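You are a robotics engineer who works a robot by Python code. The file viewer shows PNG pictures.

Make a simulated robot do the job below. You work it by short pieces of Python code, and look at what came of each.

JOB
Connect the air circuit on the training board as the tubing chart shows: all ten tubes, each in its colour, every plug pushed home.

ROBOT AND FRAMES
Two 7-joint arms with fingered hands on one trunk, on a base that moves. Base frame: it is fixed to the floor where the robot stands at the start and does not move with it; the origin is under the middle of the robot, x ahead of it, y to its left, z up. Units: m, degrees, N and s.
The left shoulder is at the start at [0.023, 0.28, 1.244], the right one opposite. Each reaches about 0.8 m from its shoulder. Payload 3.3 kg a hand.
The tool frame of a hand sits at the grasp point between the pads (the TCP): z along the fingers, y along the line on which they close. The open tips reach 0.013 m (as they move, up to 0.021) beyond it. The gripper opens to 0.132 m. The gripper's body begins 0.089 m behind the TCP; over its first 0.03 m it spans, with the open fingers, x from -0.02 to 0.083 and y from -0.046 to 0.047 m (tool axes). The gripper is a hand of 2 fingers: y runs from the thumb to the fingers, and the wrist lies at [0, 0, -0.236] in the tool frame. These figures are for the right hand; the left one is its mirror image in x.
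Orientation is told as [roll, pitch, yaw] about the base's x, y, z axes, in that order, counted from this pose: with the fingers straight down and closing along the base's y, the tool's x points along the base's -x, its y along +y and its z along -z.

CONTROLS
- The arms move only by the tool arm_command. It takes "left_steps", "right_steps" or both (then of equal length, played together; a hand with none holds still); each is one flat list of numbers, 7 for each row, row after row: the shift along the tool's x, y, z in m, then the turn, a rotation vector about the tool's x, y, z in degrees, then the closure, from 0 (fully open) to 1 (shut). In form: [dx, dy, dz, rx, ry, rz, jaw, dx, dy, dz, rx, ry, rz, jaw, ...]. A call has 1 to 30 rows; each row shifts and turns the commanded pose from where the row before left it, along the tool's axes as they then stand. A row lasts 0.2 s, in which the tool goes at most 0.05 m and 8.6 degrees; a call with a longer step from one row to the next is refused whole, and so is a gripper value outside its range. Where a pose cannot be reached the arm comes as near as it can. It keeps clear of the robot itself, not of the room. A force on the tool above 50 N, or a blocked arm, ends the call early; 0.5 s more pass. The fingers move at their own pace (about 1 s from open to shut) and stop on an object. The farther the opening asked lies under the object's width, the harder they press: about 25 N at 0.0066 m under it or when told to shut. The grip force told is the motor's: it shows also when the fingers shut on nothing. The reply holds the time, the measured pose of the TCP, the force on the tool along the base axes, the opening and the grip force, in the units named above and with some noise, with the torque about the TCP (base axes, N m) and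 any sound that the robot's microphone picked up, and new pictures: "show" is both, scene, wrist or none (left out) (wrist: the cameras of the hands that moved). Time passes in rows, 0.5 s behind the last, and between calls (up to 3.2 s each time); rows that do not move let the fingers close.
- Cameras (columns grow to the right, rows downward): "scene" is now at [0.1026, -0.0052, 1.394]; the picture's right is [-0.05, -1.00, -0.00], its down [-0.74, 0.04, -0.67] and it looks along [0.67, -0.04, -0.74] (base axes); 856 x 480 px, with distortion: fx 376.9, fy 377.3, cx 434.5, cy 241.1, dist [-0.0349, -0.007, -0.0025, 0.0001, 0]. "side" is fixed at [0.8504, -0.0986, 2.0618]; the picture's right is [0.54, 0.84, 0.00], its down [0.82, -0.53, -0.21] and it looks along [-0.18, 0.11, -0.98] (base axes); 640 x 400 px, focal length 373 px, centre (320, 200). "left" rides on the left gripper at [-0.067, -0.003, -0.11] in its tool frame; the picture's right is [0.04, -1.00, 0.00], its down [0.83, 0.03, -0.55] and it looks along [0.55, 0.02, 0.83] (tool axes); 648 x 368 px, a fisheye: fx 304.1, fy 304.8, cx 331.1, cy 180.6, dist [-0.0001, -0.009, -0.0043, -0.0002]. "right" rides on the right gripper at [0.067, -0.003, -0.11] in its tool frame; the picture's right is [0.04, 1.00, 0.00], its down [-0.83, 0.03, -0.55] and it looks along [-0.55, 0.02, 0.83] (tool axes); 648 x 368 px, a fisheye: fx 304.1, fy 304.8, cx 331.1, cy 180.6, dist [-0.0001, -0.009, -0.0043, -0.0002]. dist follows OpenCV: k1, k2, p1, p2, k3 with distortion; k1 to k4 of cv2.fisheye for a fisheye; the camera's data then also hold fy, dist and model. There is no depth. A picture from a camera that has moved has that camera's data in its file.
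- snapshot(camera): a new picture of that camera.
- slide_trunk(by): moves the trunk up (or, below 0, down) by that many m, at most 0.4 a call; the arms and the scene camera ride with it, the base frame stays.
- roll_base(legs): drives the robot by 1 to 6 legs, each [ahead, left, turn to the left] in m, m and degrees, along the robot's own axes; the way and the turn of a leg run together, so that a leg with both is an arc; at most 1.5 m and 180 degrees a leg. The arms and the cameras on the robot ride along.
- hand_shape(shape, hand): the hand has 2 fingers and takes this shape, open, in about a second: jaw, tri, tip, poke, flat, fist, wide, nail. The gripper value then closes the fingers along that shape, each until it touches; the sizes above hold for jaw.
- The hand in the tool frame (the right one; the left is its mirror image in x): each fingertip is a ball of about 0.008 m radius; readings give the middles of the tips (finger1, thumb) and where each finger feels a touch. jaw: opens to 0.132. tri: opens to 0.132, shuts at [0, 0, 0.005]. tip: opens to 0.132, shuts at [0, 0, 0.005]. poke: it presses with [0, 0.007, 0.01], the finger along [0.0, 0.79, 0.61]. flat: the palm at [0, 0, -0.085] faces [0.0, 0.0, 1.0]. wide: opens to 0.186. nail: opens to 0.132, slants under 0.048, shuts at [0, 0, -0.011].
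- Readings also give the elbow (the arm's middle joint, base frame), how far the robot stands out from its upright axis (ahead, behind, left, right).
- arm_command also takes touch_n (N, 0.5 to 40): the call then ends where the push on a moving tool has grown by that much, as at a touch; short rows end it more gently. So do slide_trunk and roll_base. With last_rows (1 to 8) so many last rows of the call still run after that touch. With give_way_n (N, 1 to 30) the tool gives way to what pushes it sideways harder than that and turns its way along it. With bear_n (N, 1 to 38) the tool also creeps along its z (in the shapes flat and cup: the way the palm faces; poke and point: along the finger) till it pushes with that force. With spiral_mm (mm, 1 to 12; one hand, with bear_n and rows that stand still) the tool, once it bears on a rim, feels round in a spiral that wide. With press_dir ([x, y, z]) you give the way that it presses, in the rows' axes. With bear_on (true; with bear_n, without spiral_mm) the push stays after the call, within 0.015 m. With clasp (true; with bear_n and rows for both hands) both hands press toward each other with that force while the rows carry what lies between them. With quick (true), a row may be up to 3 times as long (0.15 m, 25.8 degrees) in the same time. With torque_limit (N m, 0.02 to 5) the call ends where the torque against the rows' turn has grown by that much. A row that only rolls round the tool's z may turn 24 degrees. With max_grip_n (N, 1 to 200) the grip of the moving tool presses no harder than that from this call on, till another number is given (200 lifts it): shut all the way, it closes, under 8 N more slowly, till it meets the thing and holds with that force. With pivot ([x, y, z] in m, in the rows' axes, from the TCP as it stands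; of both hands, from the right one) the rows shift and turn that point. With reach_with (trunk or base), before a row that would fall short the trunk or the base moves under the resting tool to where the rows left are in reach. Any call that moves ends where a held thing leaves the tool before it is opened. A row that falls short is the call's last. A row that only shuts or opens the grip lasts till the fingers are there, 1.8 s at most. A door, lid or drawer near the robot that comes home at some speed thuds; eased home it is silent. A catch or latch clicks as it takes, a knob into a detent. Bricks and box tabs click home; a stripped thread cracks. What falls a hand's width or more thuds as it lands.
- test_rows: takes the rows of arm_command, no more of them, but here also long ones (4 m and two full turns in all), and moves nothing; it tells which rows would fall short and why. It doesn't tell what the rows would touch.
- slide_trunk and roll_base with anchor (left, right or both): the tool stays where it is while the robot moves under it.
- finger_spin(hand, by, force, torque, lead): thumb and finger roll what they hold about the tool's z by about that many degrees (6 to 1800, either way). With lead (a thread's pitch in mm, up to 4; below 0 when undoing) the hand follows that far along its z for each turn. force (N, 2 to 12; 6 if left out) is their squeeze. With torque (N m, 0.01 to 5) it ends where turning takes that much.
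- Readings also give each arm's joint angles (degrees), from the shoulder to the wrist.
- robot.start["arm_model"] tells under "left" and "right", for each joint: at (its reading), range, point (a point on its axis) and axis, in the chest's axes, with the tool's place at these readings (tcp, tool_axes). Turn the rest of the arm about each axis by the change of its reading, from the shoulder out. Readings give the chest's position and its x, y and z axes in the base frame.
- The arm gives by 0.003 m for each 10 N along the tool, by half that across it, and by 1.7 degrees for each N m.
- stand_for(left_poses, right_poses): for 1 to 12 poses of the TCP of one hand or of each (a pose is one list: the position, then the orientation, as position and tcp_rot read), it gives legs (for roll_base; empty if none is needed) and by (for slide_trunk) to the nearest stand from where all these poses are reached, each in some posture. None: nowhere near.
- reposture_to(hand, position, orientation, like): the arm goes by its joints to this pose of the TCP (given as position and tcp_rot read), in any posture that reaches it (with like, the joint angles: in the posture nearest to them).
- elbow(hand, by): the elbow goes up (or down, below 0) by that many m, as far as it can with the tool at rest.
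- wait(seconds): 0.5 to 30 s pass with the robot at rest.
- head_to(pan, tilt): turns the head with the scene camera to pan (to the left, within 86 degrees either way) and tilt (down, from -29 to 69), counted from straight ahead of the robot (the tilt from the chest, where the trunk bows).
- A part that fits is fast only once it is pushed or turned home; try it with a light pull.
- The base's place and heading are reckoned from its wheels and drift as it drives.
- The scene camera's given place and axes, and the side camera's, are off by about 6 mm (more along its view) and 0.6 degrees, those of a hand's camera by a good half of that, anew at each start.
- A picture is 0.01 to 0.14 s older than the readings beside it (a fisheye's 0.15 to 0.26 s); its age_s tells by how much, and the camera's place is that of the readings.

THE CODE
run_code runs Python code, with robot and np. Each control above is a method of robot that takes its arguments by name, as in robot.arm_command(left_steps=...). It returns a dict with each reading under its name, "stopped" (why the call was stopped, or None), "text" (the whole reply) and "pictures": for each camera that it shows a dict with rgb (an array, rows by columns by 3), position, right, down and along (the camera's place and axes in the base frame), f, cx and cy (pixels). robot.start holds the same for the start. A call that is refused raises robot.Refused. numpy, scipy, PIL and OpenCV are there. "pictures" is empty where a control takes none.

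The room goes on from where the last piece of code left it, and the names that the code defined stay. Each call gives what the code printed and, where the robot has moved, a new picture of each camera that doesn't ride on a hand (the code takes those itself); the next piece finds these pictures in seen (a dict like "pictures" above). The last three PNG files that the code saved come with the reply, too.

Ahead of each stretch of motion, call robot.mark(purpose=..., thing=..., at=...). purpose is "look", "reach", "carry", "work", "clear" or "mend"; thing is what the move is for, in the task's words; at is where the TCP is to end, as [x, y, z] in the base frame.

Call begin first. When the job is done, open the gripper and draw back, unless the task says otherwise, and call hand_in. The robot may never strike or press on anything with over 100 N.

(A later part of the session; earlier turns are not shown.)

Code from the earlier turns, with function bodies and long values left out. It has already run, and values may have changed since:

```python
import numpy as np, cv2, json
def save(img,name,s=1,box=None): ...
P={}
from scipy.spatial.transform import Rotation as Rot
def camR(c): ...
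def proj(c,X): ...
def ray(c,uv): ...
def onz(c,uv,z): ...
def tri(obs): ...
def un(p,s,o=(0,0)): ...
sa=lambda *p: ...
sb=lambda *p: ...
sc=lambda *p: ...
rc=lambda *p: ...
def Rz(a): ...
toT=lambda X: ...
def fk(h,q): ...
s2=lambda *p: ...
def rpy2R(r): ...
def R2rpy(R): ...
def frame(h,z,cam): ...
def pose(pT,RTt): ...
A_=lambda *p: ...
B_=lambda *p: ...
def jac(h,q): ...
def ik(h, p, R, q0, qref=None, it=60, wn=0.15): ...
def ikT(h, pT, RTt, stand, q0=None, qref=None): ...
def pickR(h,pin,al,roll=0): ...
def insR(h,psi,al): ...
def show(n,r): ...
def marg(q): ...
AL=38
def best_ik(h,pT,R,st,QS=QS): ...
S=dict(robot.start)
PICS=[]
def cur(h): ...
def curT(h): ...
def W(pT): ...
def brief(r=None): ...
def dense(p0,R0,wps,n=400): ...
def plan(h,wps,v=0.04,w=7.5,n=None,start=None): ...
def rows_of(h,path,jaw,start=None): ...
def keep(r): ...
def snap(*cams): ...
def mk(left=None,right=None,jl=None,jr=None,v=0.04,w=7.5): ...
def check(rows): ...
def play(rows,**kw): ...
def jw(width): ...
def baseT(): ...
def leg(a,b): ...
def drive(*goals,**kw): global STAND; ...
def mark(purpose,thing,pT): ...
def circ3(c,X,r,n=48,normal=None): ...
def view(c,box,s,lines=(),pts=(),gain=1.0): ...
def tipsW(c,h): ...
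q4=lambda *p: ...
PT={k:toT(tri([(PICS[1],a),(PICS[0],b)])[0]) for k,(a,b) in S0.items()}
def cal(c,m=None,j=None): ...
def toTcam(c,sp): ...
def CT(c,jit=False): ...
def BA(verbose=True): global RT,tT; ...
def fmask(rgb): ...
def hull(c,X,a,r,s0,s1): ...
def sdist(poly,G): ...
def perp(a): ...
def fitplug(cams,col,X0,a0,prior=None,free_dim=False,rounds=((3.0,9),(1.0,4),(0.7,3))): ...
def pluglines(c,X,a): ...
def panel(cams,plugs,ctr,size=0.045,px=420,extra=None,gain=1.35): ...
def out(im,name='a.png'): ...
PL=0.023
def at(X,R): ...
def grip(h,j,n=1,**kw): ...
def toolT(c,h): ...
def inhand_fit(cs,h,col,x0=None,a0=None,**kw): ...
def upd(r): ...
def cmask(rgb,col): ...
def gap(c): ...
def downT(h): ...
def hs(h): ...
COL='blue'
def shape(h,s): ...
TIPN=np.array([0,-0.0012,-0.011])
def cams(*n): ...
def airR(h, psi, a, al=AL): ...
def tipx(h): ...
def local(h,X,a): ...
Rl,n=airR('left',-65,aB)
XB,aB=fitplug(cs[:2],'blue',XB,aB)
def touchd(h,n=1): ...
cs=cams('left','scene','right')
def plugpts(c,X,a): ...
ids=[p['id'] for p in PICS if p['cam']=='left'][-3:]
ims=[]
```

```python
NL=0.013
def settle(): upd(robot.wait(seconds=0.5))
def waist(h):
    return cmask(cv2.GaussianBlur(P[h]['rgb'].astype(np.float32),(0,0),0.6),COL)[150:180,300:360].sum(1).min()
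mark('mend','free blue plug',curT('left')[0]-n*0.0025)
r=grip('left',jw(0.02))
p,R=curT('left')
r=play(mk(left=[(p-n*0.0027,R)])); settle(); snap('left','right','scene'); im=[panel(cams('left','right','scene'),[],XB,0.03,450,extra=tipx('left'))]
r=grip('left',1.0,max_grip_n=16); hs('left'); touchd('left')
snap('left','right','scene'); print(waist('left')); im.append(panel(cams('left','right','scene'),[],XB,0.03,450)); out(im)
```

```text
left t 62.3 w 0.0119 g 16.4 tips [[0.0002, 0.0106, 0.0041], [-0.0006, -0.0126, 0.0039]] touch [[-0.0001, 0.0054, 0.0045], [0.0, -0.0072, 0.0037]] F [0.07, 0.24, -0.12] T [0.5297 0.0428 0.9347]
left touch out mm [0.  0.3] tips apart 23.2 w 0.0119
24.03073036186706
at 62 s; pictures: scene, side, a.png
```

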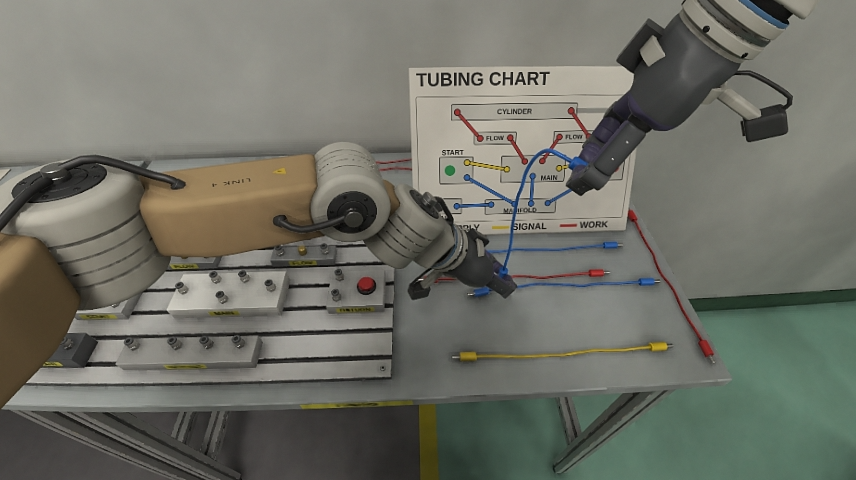

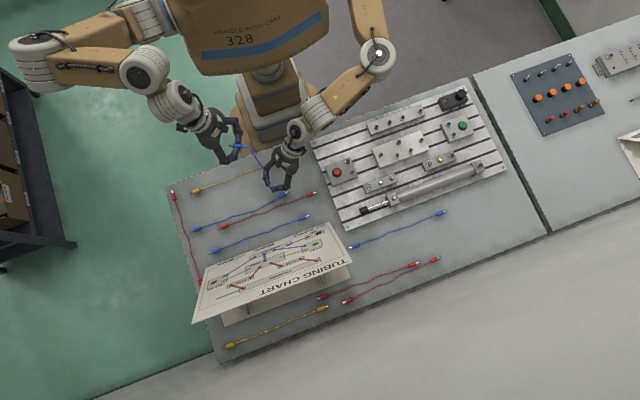

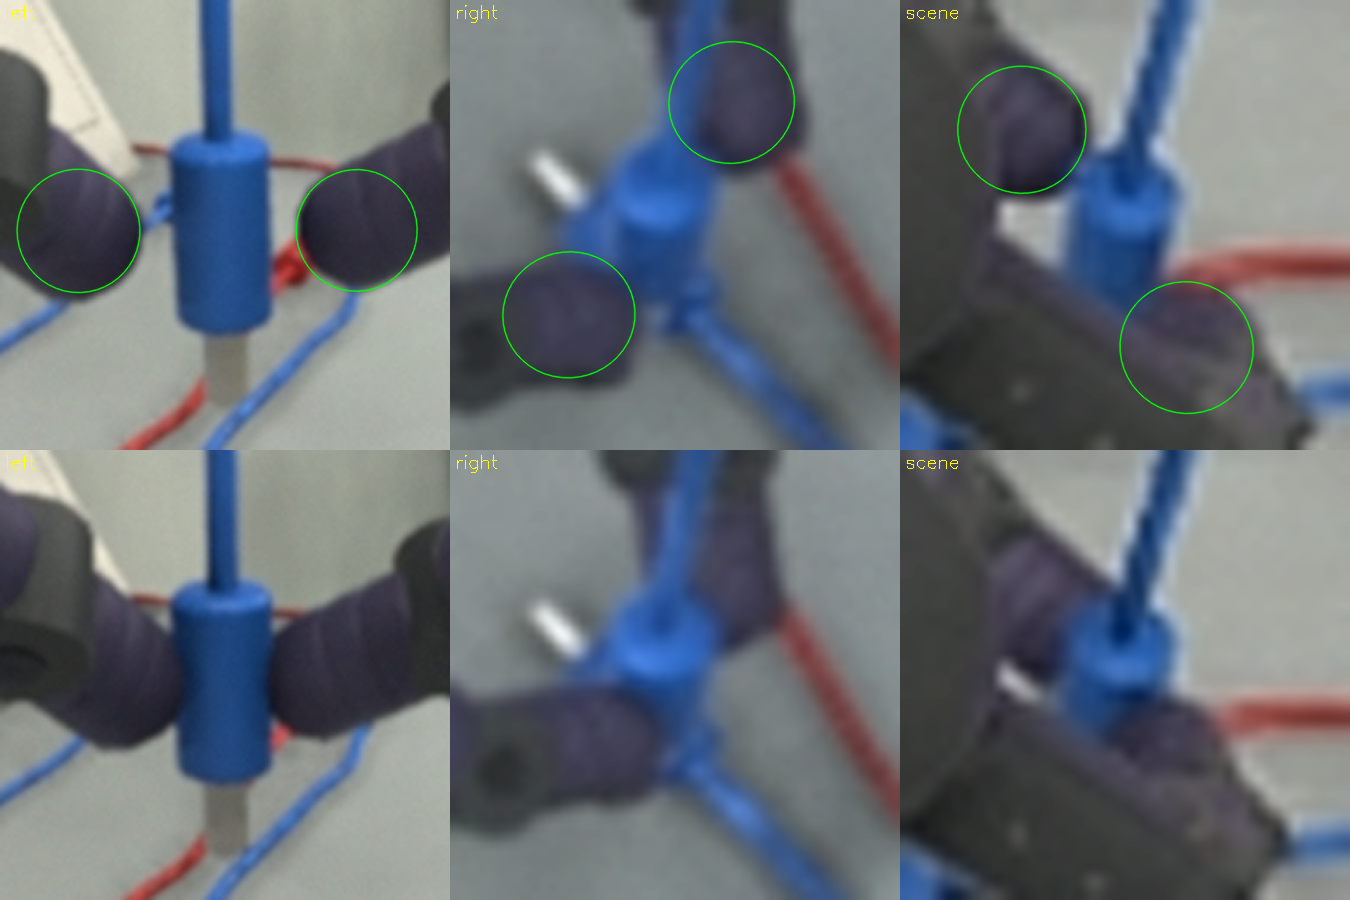

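```python
pl,Rl0=curT('left')
Rl=Rz(np.radians(-5))@Rl0
Rr=insR('right',62,AL)
rows=mk(left=[((0.522,0.12,1.0),Rl),((0.515,0.135,1.125),Rl)],right=[((0.49,0.0,1.07),insR('right',61,30)),((0.528,0.05,0.935),Rr)],v=0.022,w=4); t=check(rows)
if 'every row' in t['text']:
    mark('carry','blue tube',(0.528,0.05,0.935))
    r=play(rows); settle(); hs('left'); touchd('left'); hs('right')
    snap('left','right','scene','side'); print(waist('left'))
    save(P['scene'],'a.png',3,(300,60,700,380)); save(P['right']['rgb'][::-1,::-1],'b.png',2); save(P['left']['rgb'][::-1,::-1],'c.png',2)
```

```text
13 rows: every row is in reach
left fingertips at the last pose, as now bent (base frame): [[0.523, 0.018, 1.121], [0.545, 0.021, 1.121]]
right fingertips at the last pose, as now bent (base frame): [[0.516, -0.062, 0.944], [0.533, -0.077, 0.944]]
left t 66.7 w 0.0118 g 16.5 tips [[0.0002, 0.0106, 0.0041], [-0.0006, -0.0126, 0.0039]] touch [[0.0, 0.006, 0.0042], [-0.0001, -0.0075, 0.0038]] F [-0.2, -0.21, -0.53] T [0.5158 0.1374 1.1249]
left touch out mm [-0.1  0.3] tips apart 23.2 w 0.0118
right t 66.7 w 0.0076 g 13.8 tips [[-0.0001, 0.0104, -0.0126], [0.0008, -0.0126, -0.0116]] touch [[-0.0001, 0.0054, -0.0113], [0.0003, -0.0071, -0.0114]] F [-0.01, -0.11, -0.01] T [0.5287 0.0535 0.9356]
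22.616169894509888
at 67 s; pictures: scene, side, a.png, b.png, c.png
```

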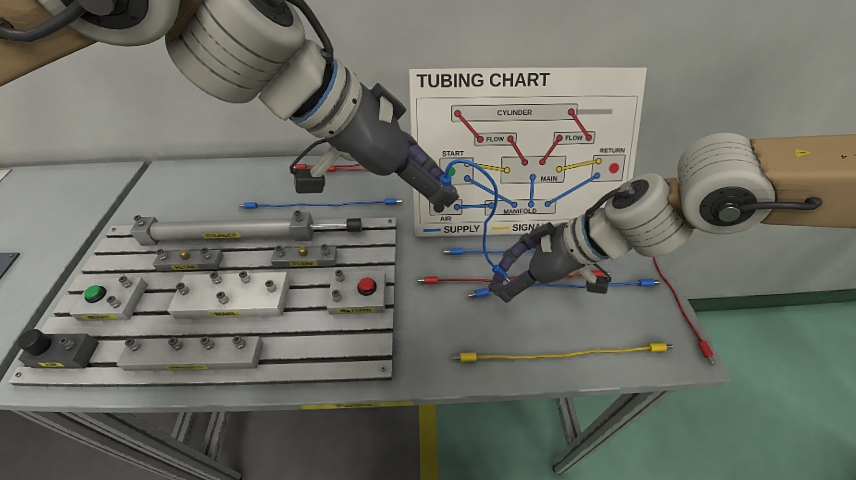

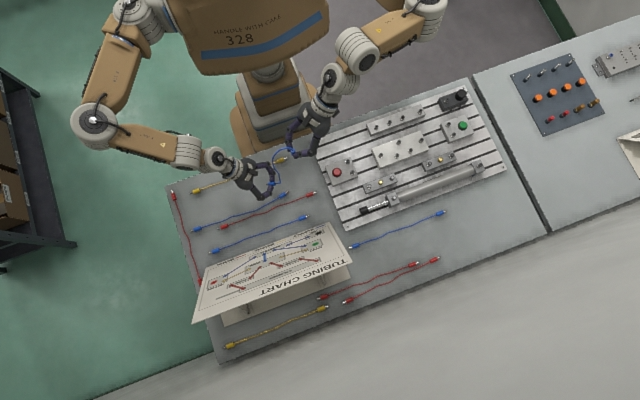

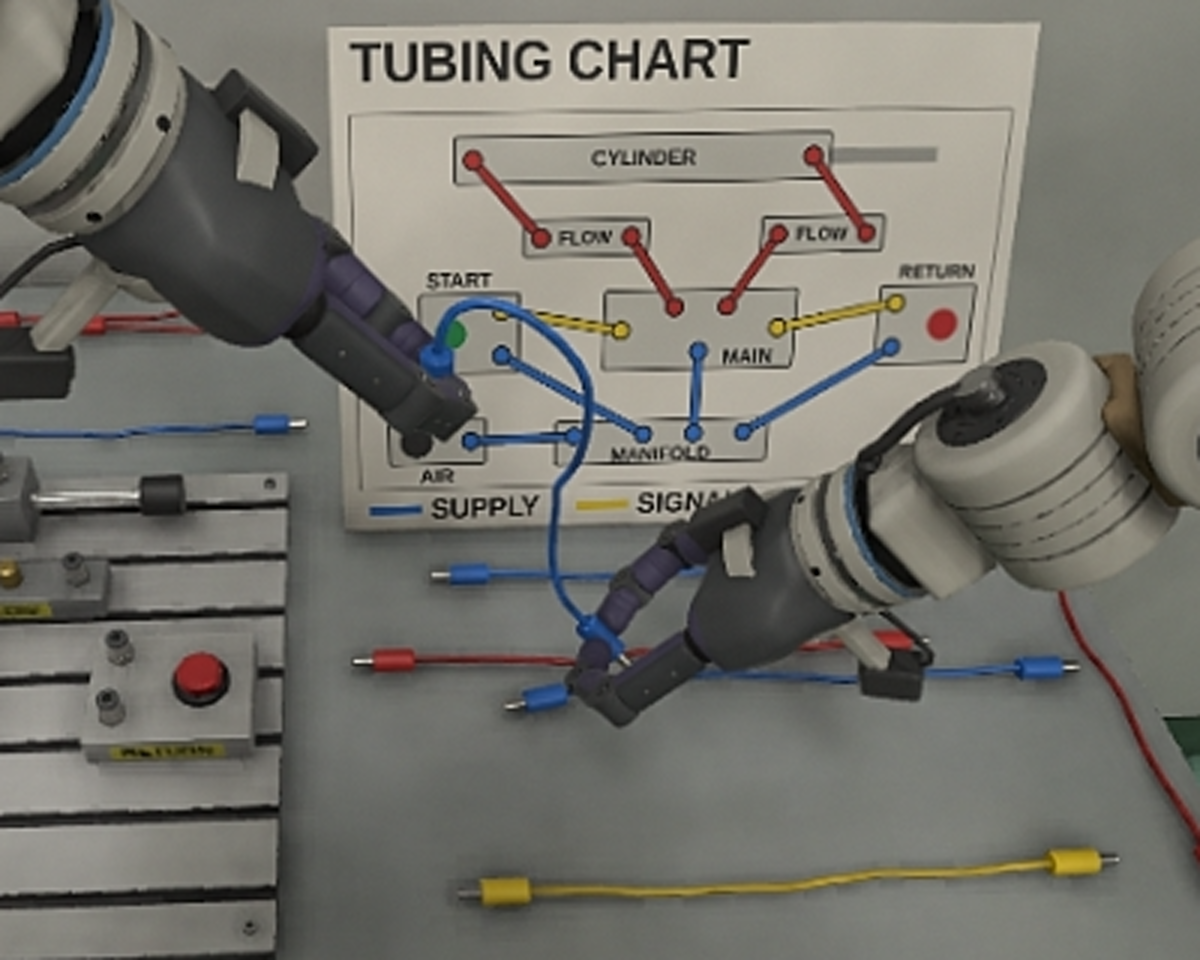

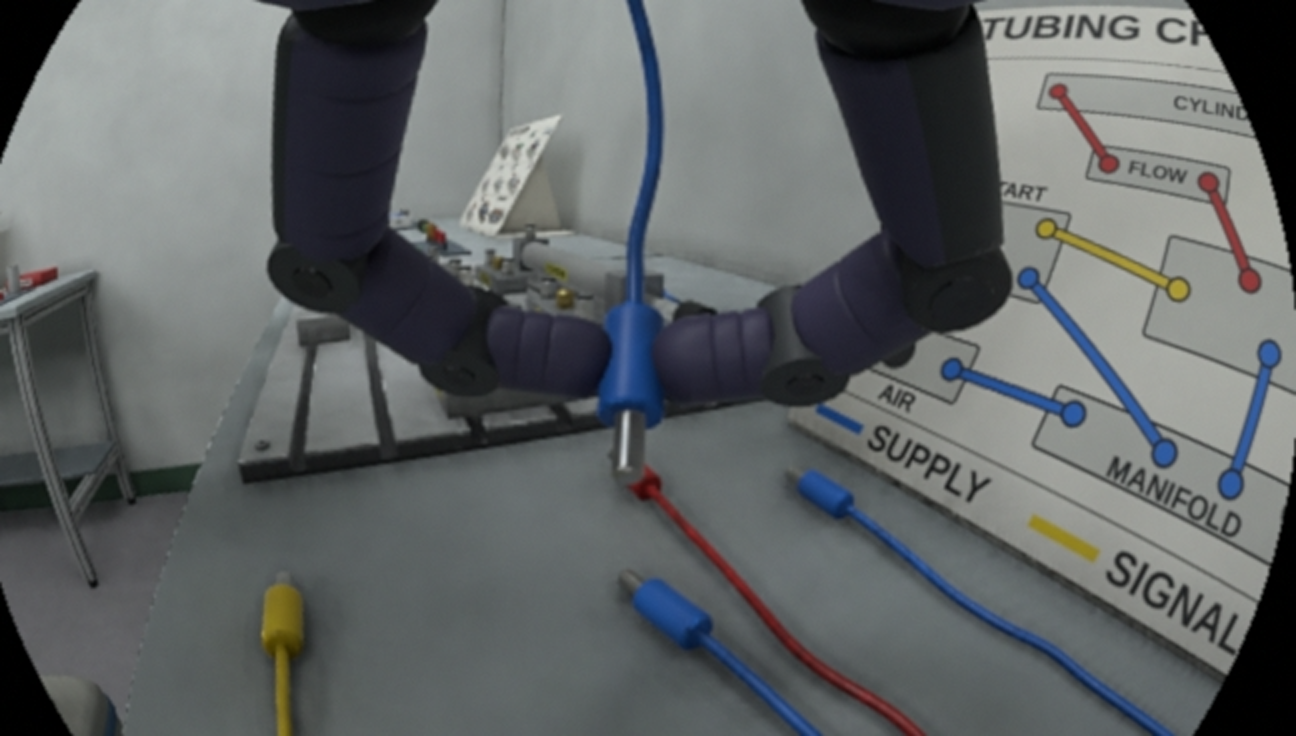

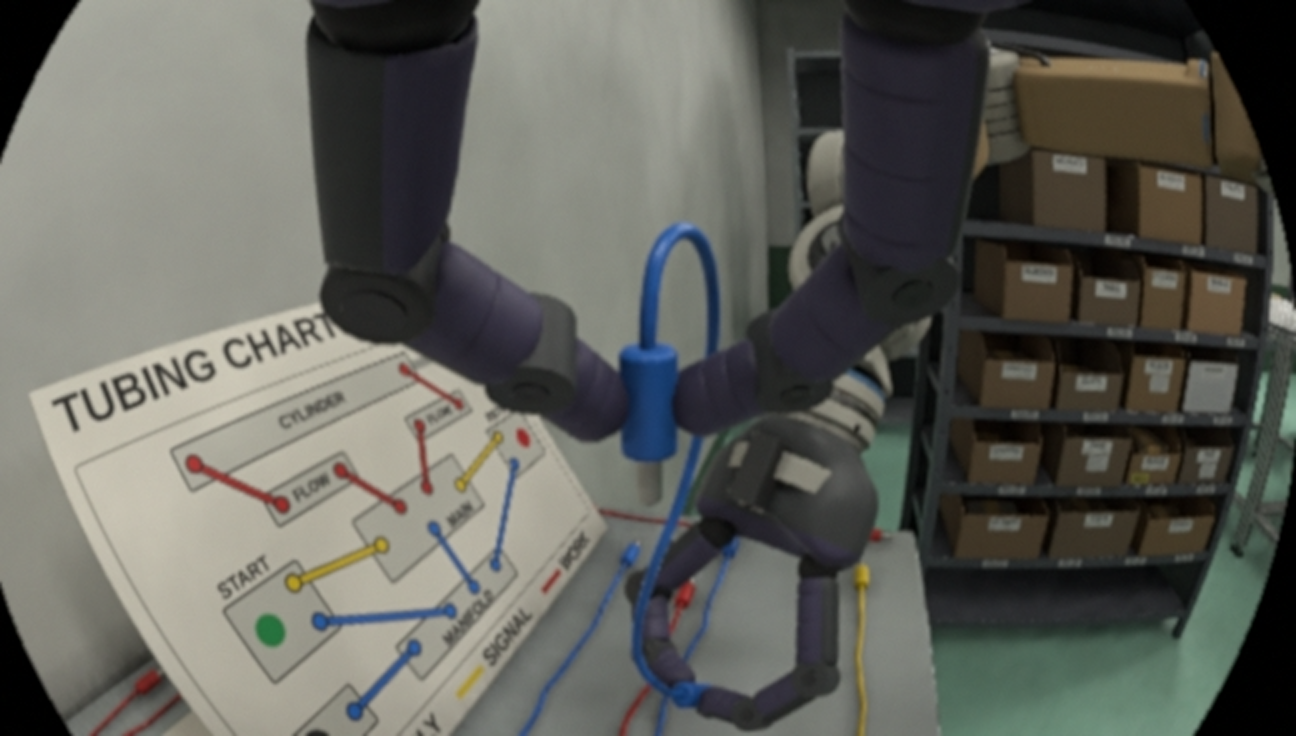

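```python
mark('reach','first blue plug',curT('right')[0])
r=grip('right',jw(0.032)); upd(robot.wait(seconds=1.5)); hs('left'); touchd('left'); hs('right')
snap('left','right','scene','side'); print(waist('left'))
save(P['scene'],'a.png',3,(300,60,700,380)); save(P['right']['rgb'][::-1,::-1],'b.png',2); save(P['left']['rgb'][::-1,::-1],'c.png',2)
```

```text
left t 69.9 w 0.0118 g 16.2 tips [[0.0002, 0.0106, 0.0041], [-0.0006, -0.0126, 0.0039]] touch [[-0.0002, 0.0064, 0.0044], [0.0004, -0.0071, 0.0044]] F [-0.16, 0.09, -0.28] T [0.5158 0.1374 1.1249]
left touch out mm [-0.1  1.1] tips apart 23.2 w 0.0118
right t 69.9 w 0.0315 g 0.1 tips [[-0.0001, 0.0234, -0.011], [-0.0003, -0.0247, -0.0108]] touch None F [-0.09, 0.14, -0.15] T [0.5287 0.0535 0.9357]
22.643025252419587
at 71 s; pictures: scene, side, a.png, b.png, c.png
```

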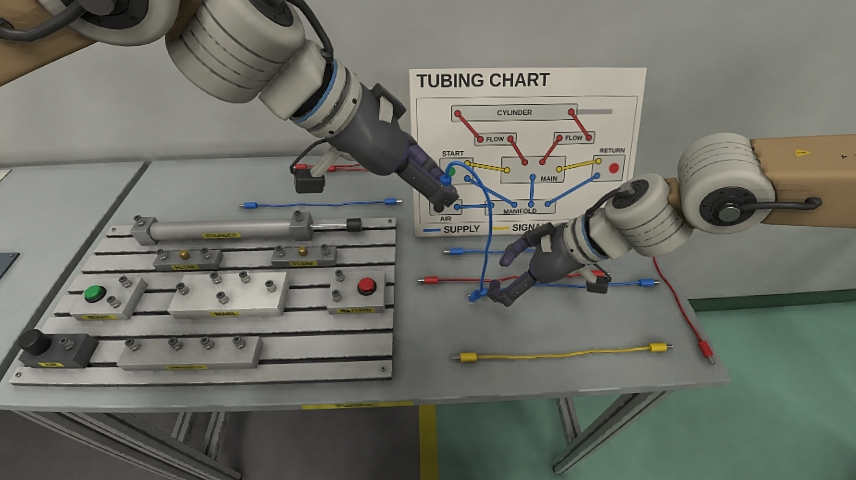

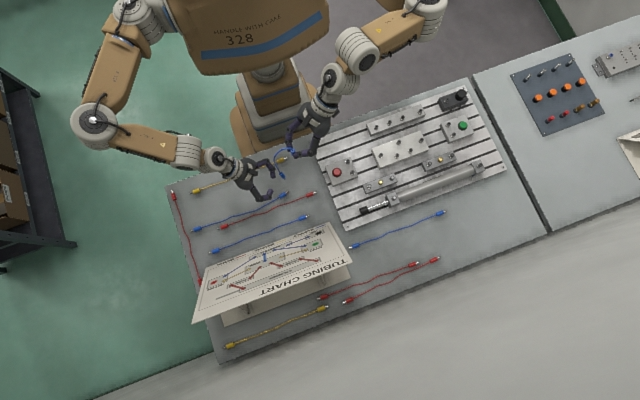

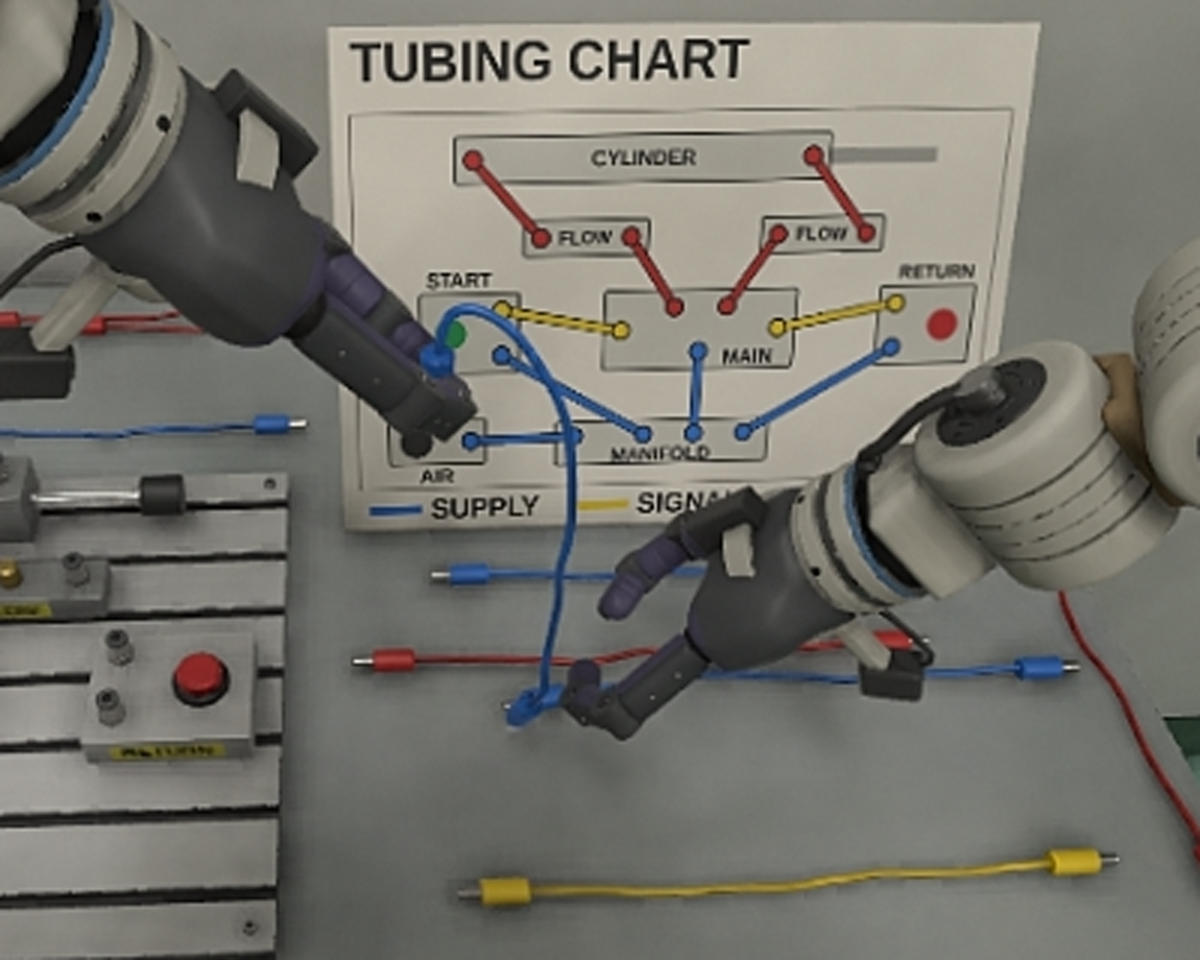

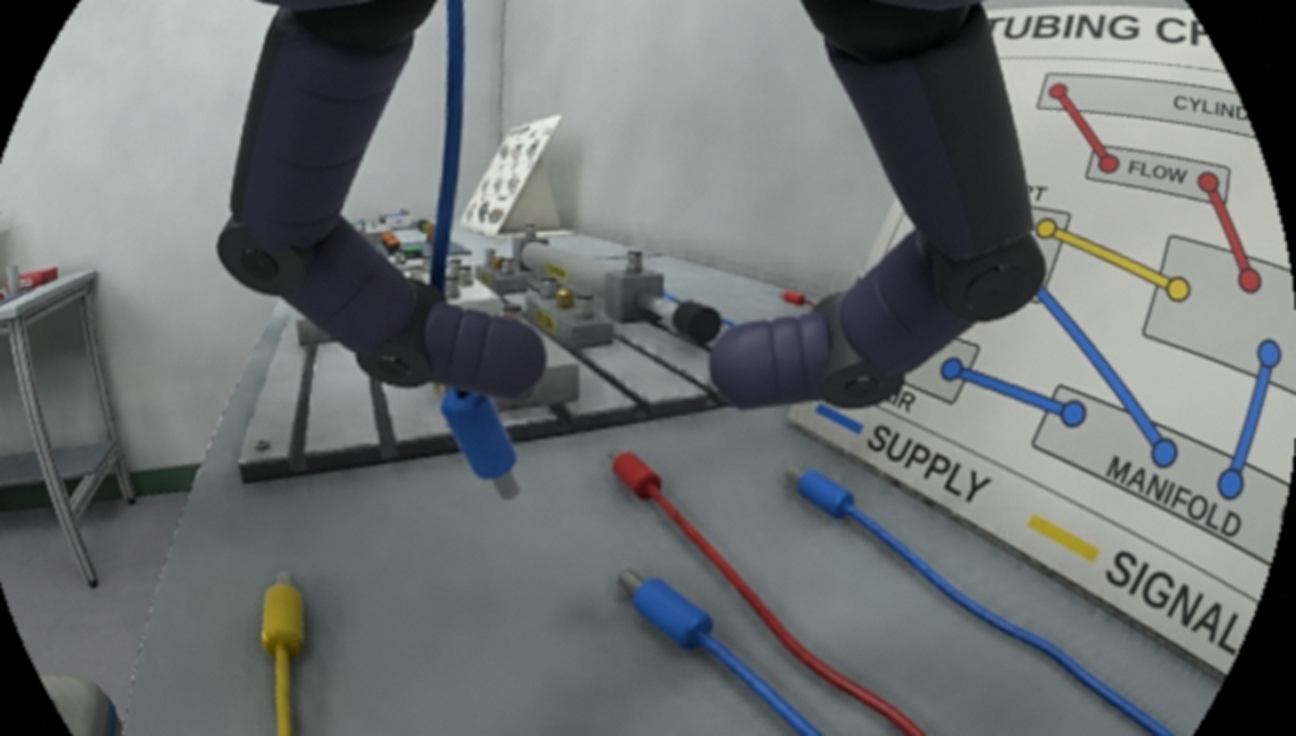

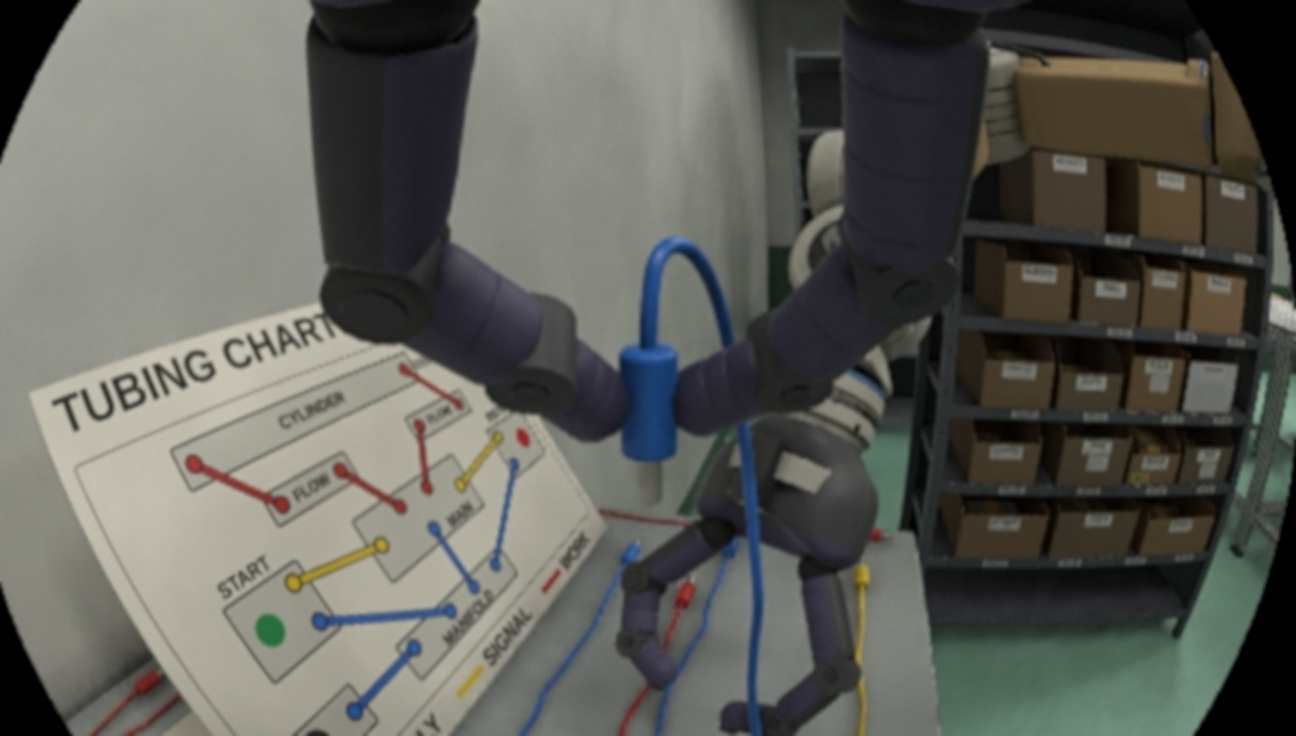

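```python
snap('left','right','scene','side'); cs=cams('right','scene','side','left')
flip=lambda p: np.array([647,367])-un(p,2)
X0,e=tri([(cs[0],flip((478,435))),(cs[1],un((525,708),3,(300,60))),(cs[2],np.array([281,175]))]); print(X0,e)
out(panel(cs,[],X0,0.05,450))
```

```text
[0.502  0.0844 0.9156] [array([-1.1,  2.5]), array([0.3, 1.2]), array([0.1, 0.2])]
at 71 s; pictures: a.png
```

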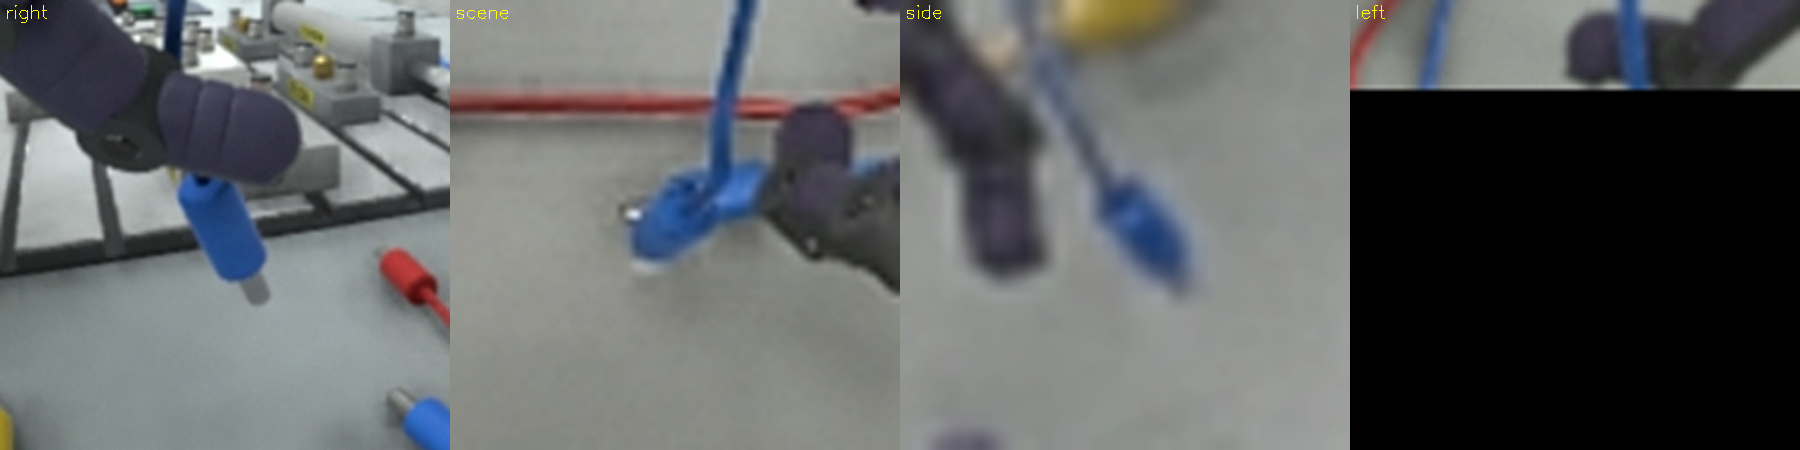

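```python
def panelmap(c,ctr,size,px):
    uv=proj(c,ctr)[0]; rad=int(max(10,size*c['f']/np.linalg.norm(np.array(ctr)-c['position'])))
    uv=np.clip(np.round(uv),[-60,-60],[c['rgb'].shape[1]+60,c['rgb'].shape[0]+60]); rad=min(rad,135); s=px/(2*rad)
    fl=c['cam'] in('left','right') and c['down'][2]>0
    return lambda x,y: un((px-1-x%px,px-1-y%px) if fl else (x%px,y%px),s,uv-rad)
m=[panelmap(c,X0,0.05,450) for c in cs]
top,e1=tri([(cs[0],m[0](203,183)),(cs[1],m[1](692,200)),(cs[2],m[2](1122,198))]); tip,e2=tri([(cs[0],m[0](260,295)),(cs[1],m[1](645,262)),(cs[2],m[2](1183,285))])
print(top,tip,e1,e2,np.linalg.norm(tip-top),(tip-top)/np.linalg.norm(tip-top))
a0=(tip-top)/np.linalg.norm(tip-top)
XA,aA=fitplug([cs[0],cs[2]],'blue',top+a0*PL/2,a0,prior=lambda X,a:np.r_[(a-a0)/0.05,(X-top-a0*PL/2)/0.001],rounds=((1.0,4),(0.7,3))); print(XA,aA)
out(panel(cs[:3],[(XA,aA)],X0,0.035,550))
```

```text
[0.4984 0.0836 0.9275] [0.5096 0.0899 0.8924] [array([-0.3,  3.4]), array([-0.5,  1.4]), array([-0.3,  0.5])] [array([ 1.9, -1.1]), array([-0.5, -0.7]), array([-0.2,  0.1])] 0.0373921859508117 [ 0.2988  0.1686 -0.9393]
[0.502  0.0857 0.9146] [ 0.3531  0.1841 -0.9173]
at 71 s; pictures: a.png
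```

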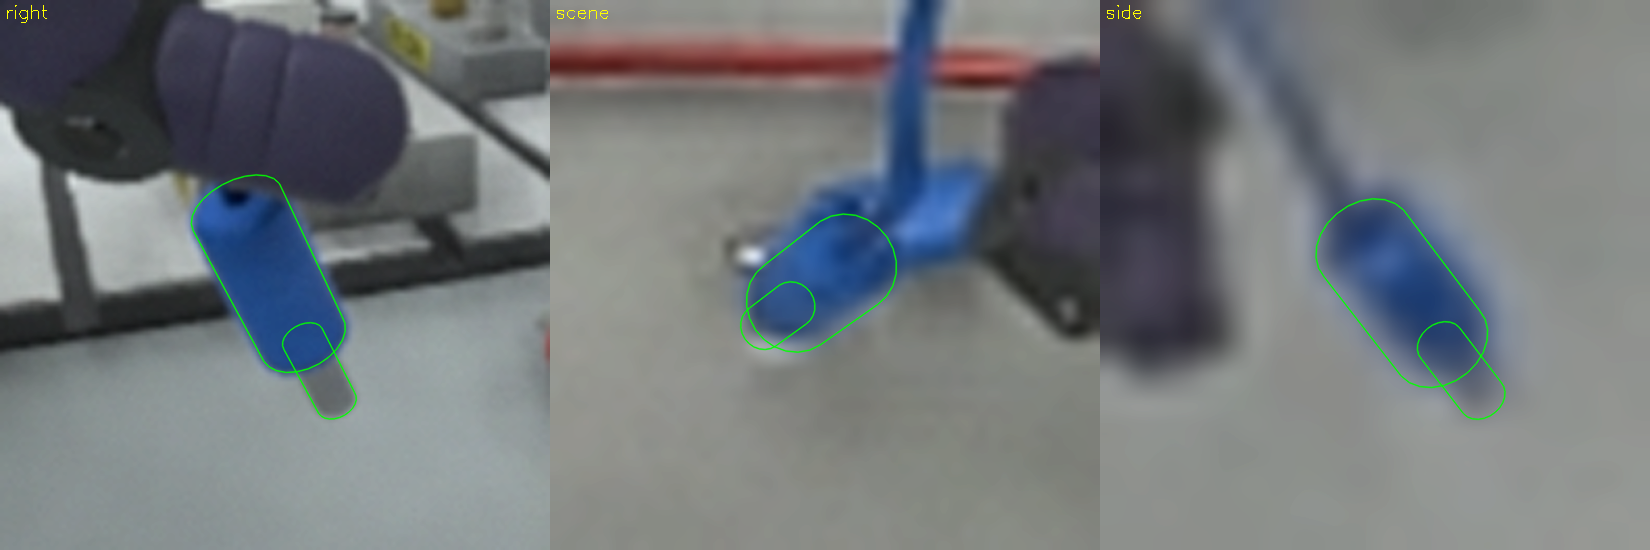

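```python
Rr,n=airR('right',50,aA)
rows=mk(right=[(XA-n*0.024-Rr@TIPN,Rr)],jr=[jw(0.03),jw(0.026)],v=0.015,w=6); t=check(rows)
if 'every row' in t['text']:
    r=play(rows); settle(); hs('right'); touchd('left')
    snap('right','scene','side'); cs=cams('right','scene','side')
    XA,aA=fitplug([cs[0]],'blue',XA,aA,prior=lambda X,a,X0=XA,a0=aA:np.r_[(a-a0)/0.02,(X-X0)/0.0007]); print(XA,aA); local('right',XA,aA)
    out(panel(cs,[(XA,aA)],XA,0.04,550,extra=tipx('right')))
```

```text
6 rows: every row is in reach
right fingertips at the last pose, as now bent (base frame): [[0.477, -0.021, 0.901], [0.506, -0.059, 0.909]]
right t 73.2 w 0.0256 g 0.1 tips [[0.0001, 0.0209, -0.0092], [0.0001, -0.0216, -0.0123]] touch None F [-0.07, 0.26, 0.11] T [0.4941 0.0742 0.8992]
left touch out mm [0.1 0.9] tips apart 23.2 w 0.0118
[0.505  0.0863 0.9164] [ 0.3559  0.1838 -0.9163]
right plug vs tips mm: out 28.0 along -1.2 side -3.1 | alpha 37.5 side -0.3
at 73 s; pictures: scene, side, a.png
```

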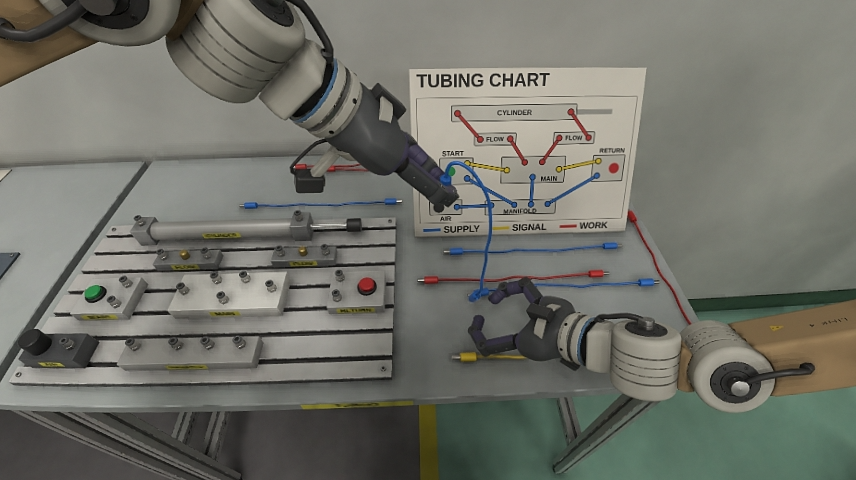

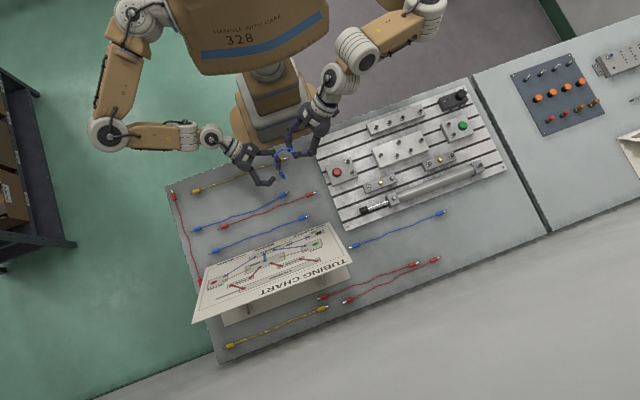

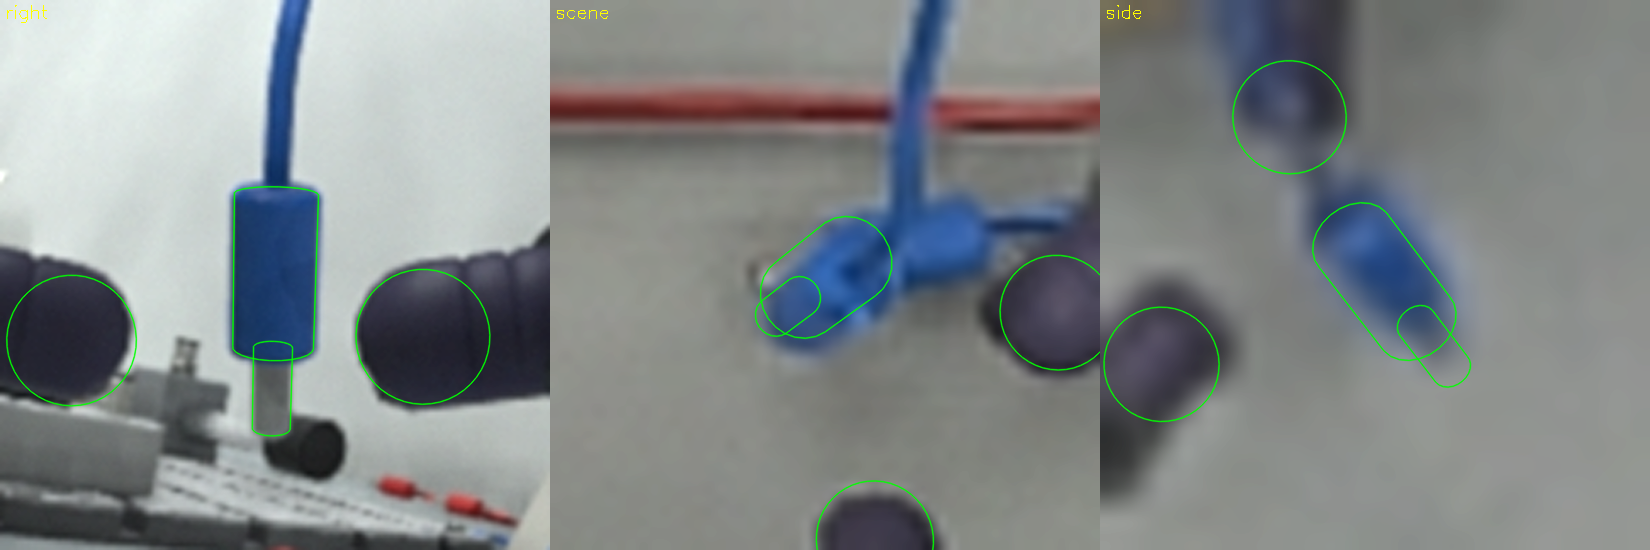

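```python
Xg=XA-n*0.0015
r=play(mk(right=[(Xg-Rr@np.array([0,-0.0008,-0.0115]),Rr)],jr=[jw(0.026),jw(0.022)],v=0.012)); settle()
snap('right','scene','side'); cs=cams('right','scene','side')
X,a=fitplug([cs[0]],'blue',Xg,aA,prior=lambda X,a,X0=Xg,a0=aA:np.r_[(a-a0)/0.02,(X-X0)/0.002]); print(X,a); local('right',X,a)
im=[panel(cs,[(X,a)],X,0.035,500,extra=tipx('right'))]
r=grip('right',1.0,max_grip_n=16); hs('right'); touchd('right'); touchd('left')
snap('right','scene','side'); im.append(panel(cams('right','scene','side'),[],X,0.035,500)); out(im)
```

```text
[0.5032 0.0869 0.9145] [ 0.357   0.1924 -0.9141]
right plug vs tips mm: out -0.5 along 1.9 side -0.8 | alpha 37.8 side 0.0
right t 76.2 w 0.0104 g 15.7 tips [[0.0005, 0.0115, -0.0122], [0.0003, -0.0118, -0.0127]] touch [[0.0004, 0.0064, -0.0102], [0.0009, -0.0071, -0.0118]] F [0.03, -0.12, -0.16] T [0.5095 0.0938 0.911 ]
right touch out mm [1.3 0.1] tips apart 23.3 w 0.0104
left touch out mm [-0.2  0.2] tips apart 23.2 w 0.0118
at 76 s; pictures: scene, side, a.png
```

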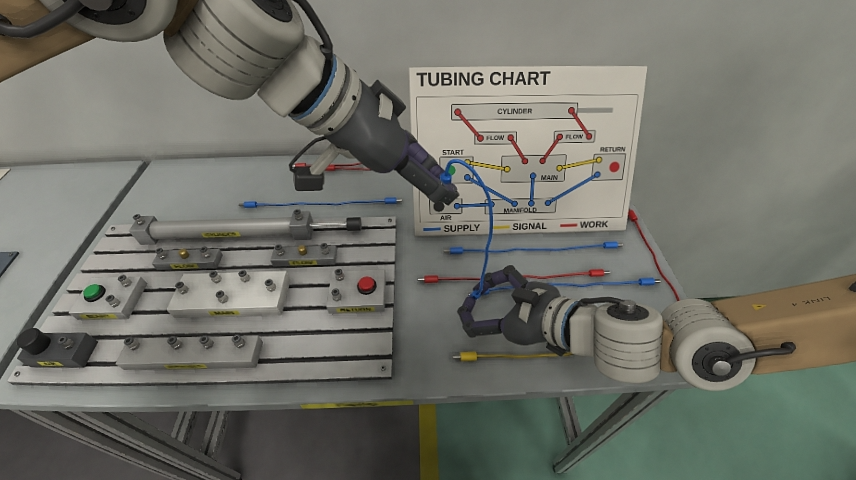

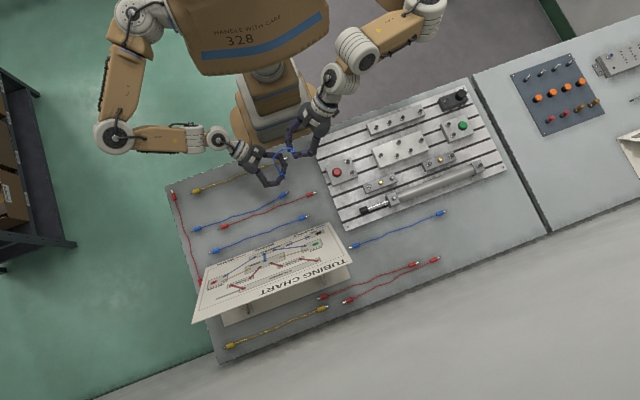

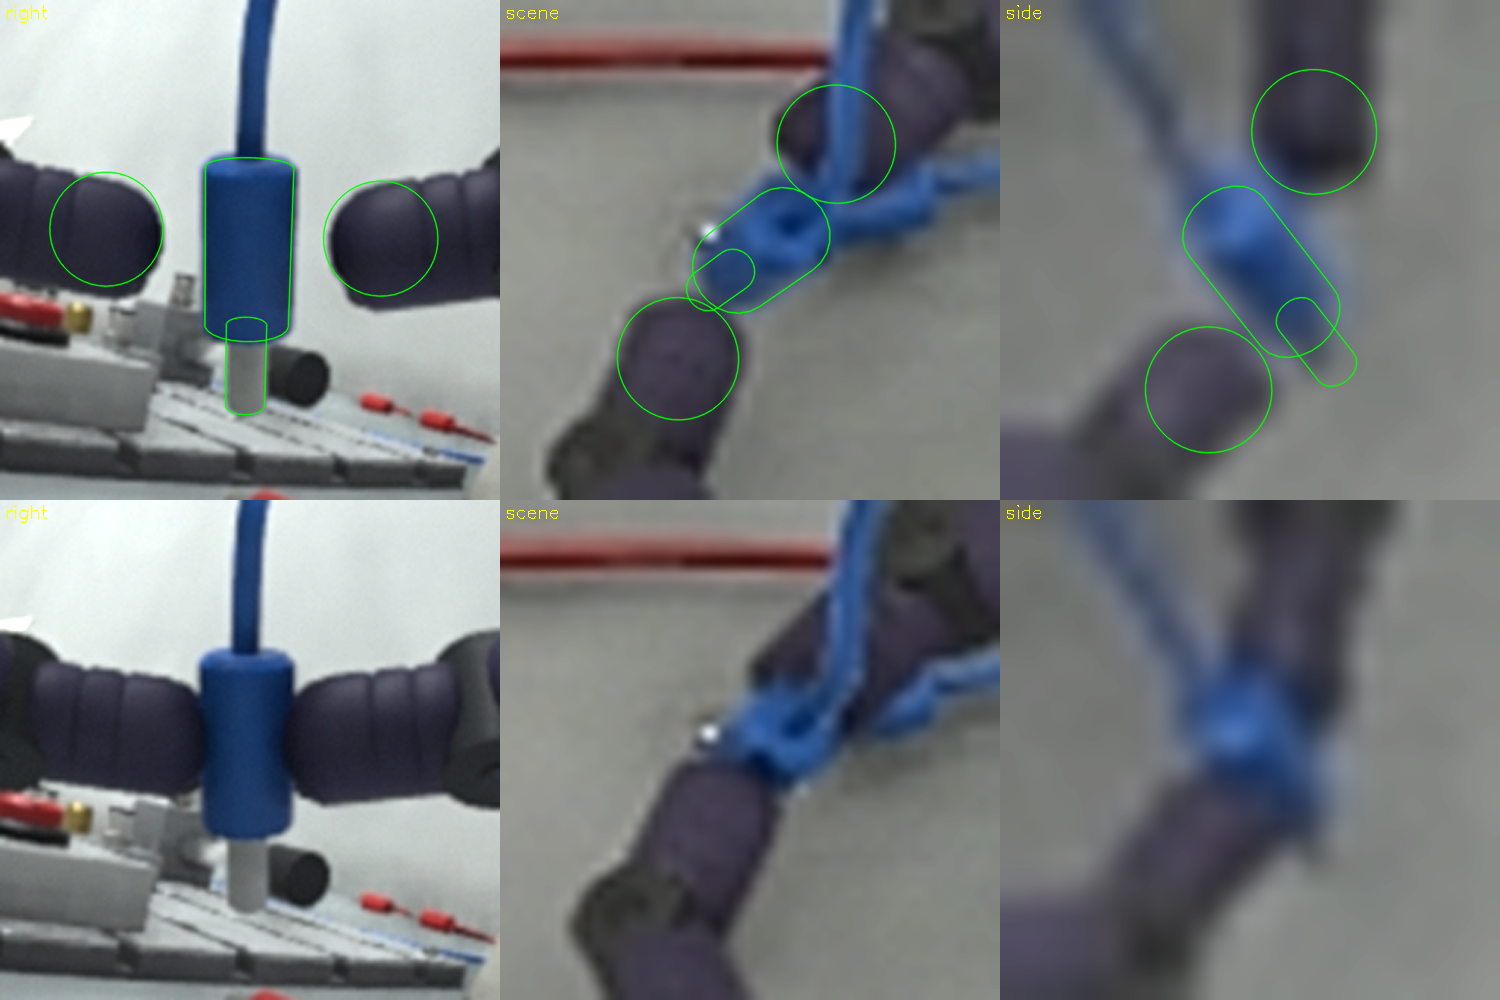

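```python
HOLD={'left':(np.array([0,-0.001,0.0042]),np.array([-np.sin(np.radians(38)),0,np.cos(np.radians(38))])),
      'right':(np.array([0.0005,-0.0003,-0.0115])+0.001*np.array([np.sin(np.radians(38)),0,np.cos(np.radians(38))]),np.array([np.sin(np.radians(38)),0,np.cos(np.radians(38))]))}
def holdpose(h,X,psi):
    # TCP pose that puts the held plug's middle at X, pin straight down
    x,a=HOLD[h]; R=insR(h,psi,AL); v=R@a; ax=np.cross(v,[0,0,-1.]); R=Rot.from_rotvec(ax/max(np.linalg.norm(ax),1e-9)*np.arcsin(min(1,np.linalg.norm(ax)))).as_matrix()@R
    return np.array(X,float)-R@x,R
rows=mk(left=[holdpose('left',(0.47,0.225,0.975),-55)],right=[holdpose('right',(0.47,0.115,0.975),50)],v=0.025,w=5); t=check(rows)
if 'every row' in t['text']:
    mark('carry','blue tube',PT['M1']+[0,0,0.06])
    r=play(rows); hs('left'); hs('right')
    if not r['stopped']:
        drive((0.062,0.648,0)); settle(); hs('left'); hs('right'); touchd('left'); touchd('right')
        snap('left','right','scene','side')
        save(P['scene'],'a.png',3,(200,130,620,420)); save(P['right']['rgb'][::-1,::-1],'b.png',2); save(P['left']['rgb'][::-1,::-1],'c.png',2)
```

```text
9 rows: every row is in reach
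left fingertips at the last pose, as now bent (base frame): [[0.496, 0.112, 0.974], [0.517, 0.121, 0.974]]
right fingertips at the last pose, as now bent (base frame): [[0.478, 0.019, 0.976], [0.492, 0.0, 0.976]]
left t 79.2 w 0.0119 g 15.9 tips [[0.0, 0.0115, 0.004], [0.0002, -0.0115, 0.003]] touch [[-0.0002, 0.0058, 0.0038], [0.0002, -0.0064, 0.0024]] F [-0.1, 0.4, -0.5] T [0.4675 0.2276 0.9779]
right t 79.2 w 0.0087 g 16.1 tips [[-0.0001, 0.0113, -0.0119], [-0.0003, -0.0128, -0.0111]] touch [[-0.0005, 0.0056, -0.011], [0.0004, -0.0064, -0.012]] F [0.1, -0.3, -0.6] T [0.4748 0.1221 0.9677]
base [0.056 0.644 0.65 ] None
left t 83.5 w 0.0119 g 16.0 tips [[0.0002, 0.0106, 0.0039], [0.0002, -0.0115, 0.003]] touch [[0.0, 0.0059, 0.0046], [0.0006, -0.0062, 0.0034]] F [-0.09, 0.18, 0.38] T [0.4483 0.6949 0.9768]
right t 83.5 w 0.0089 g 15.8 tips [[-0.0001, 0.0113, -0.0119], [-0.0003, -0.0128, -0.0111]] touch [[0.0002, 0.0052, -0.0112], [0.0001, -0.0064, -0.0112]] F [0.1, 0.31, -0.52] T [0.4558 0.5905 0.9665]
left touch out mm [0.3 0.6] tips apart 22.1 w 0.0119
right touch out mm [ 0.2 -0.4] tips apart 24.1 w 0.0089
at 83 s; pictures: scene, side, a.png, b.png, c.png
```

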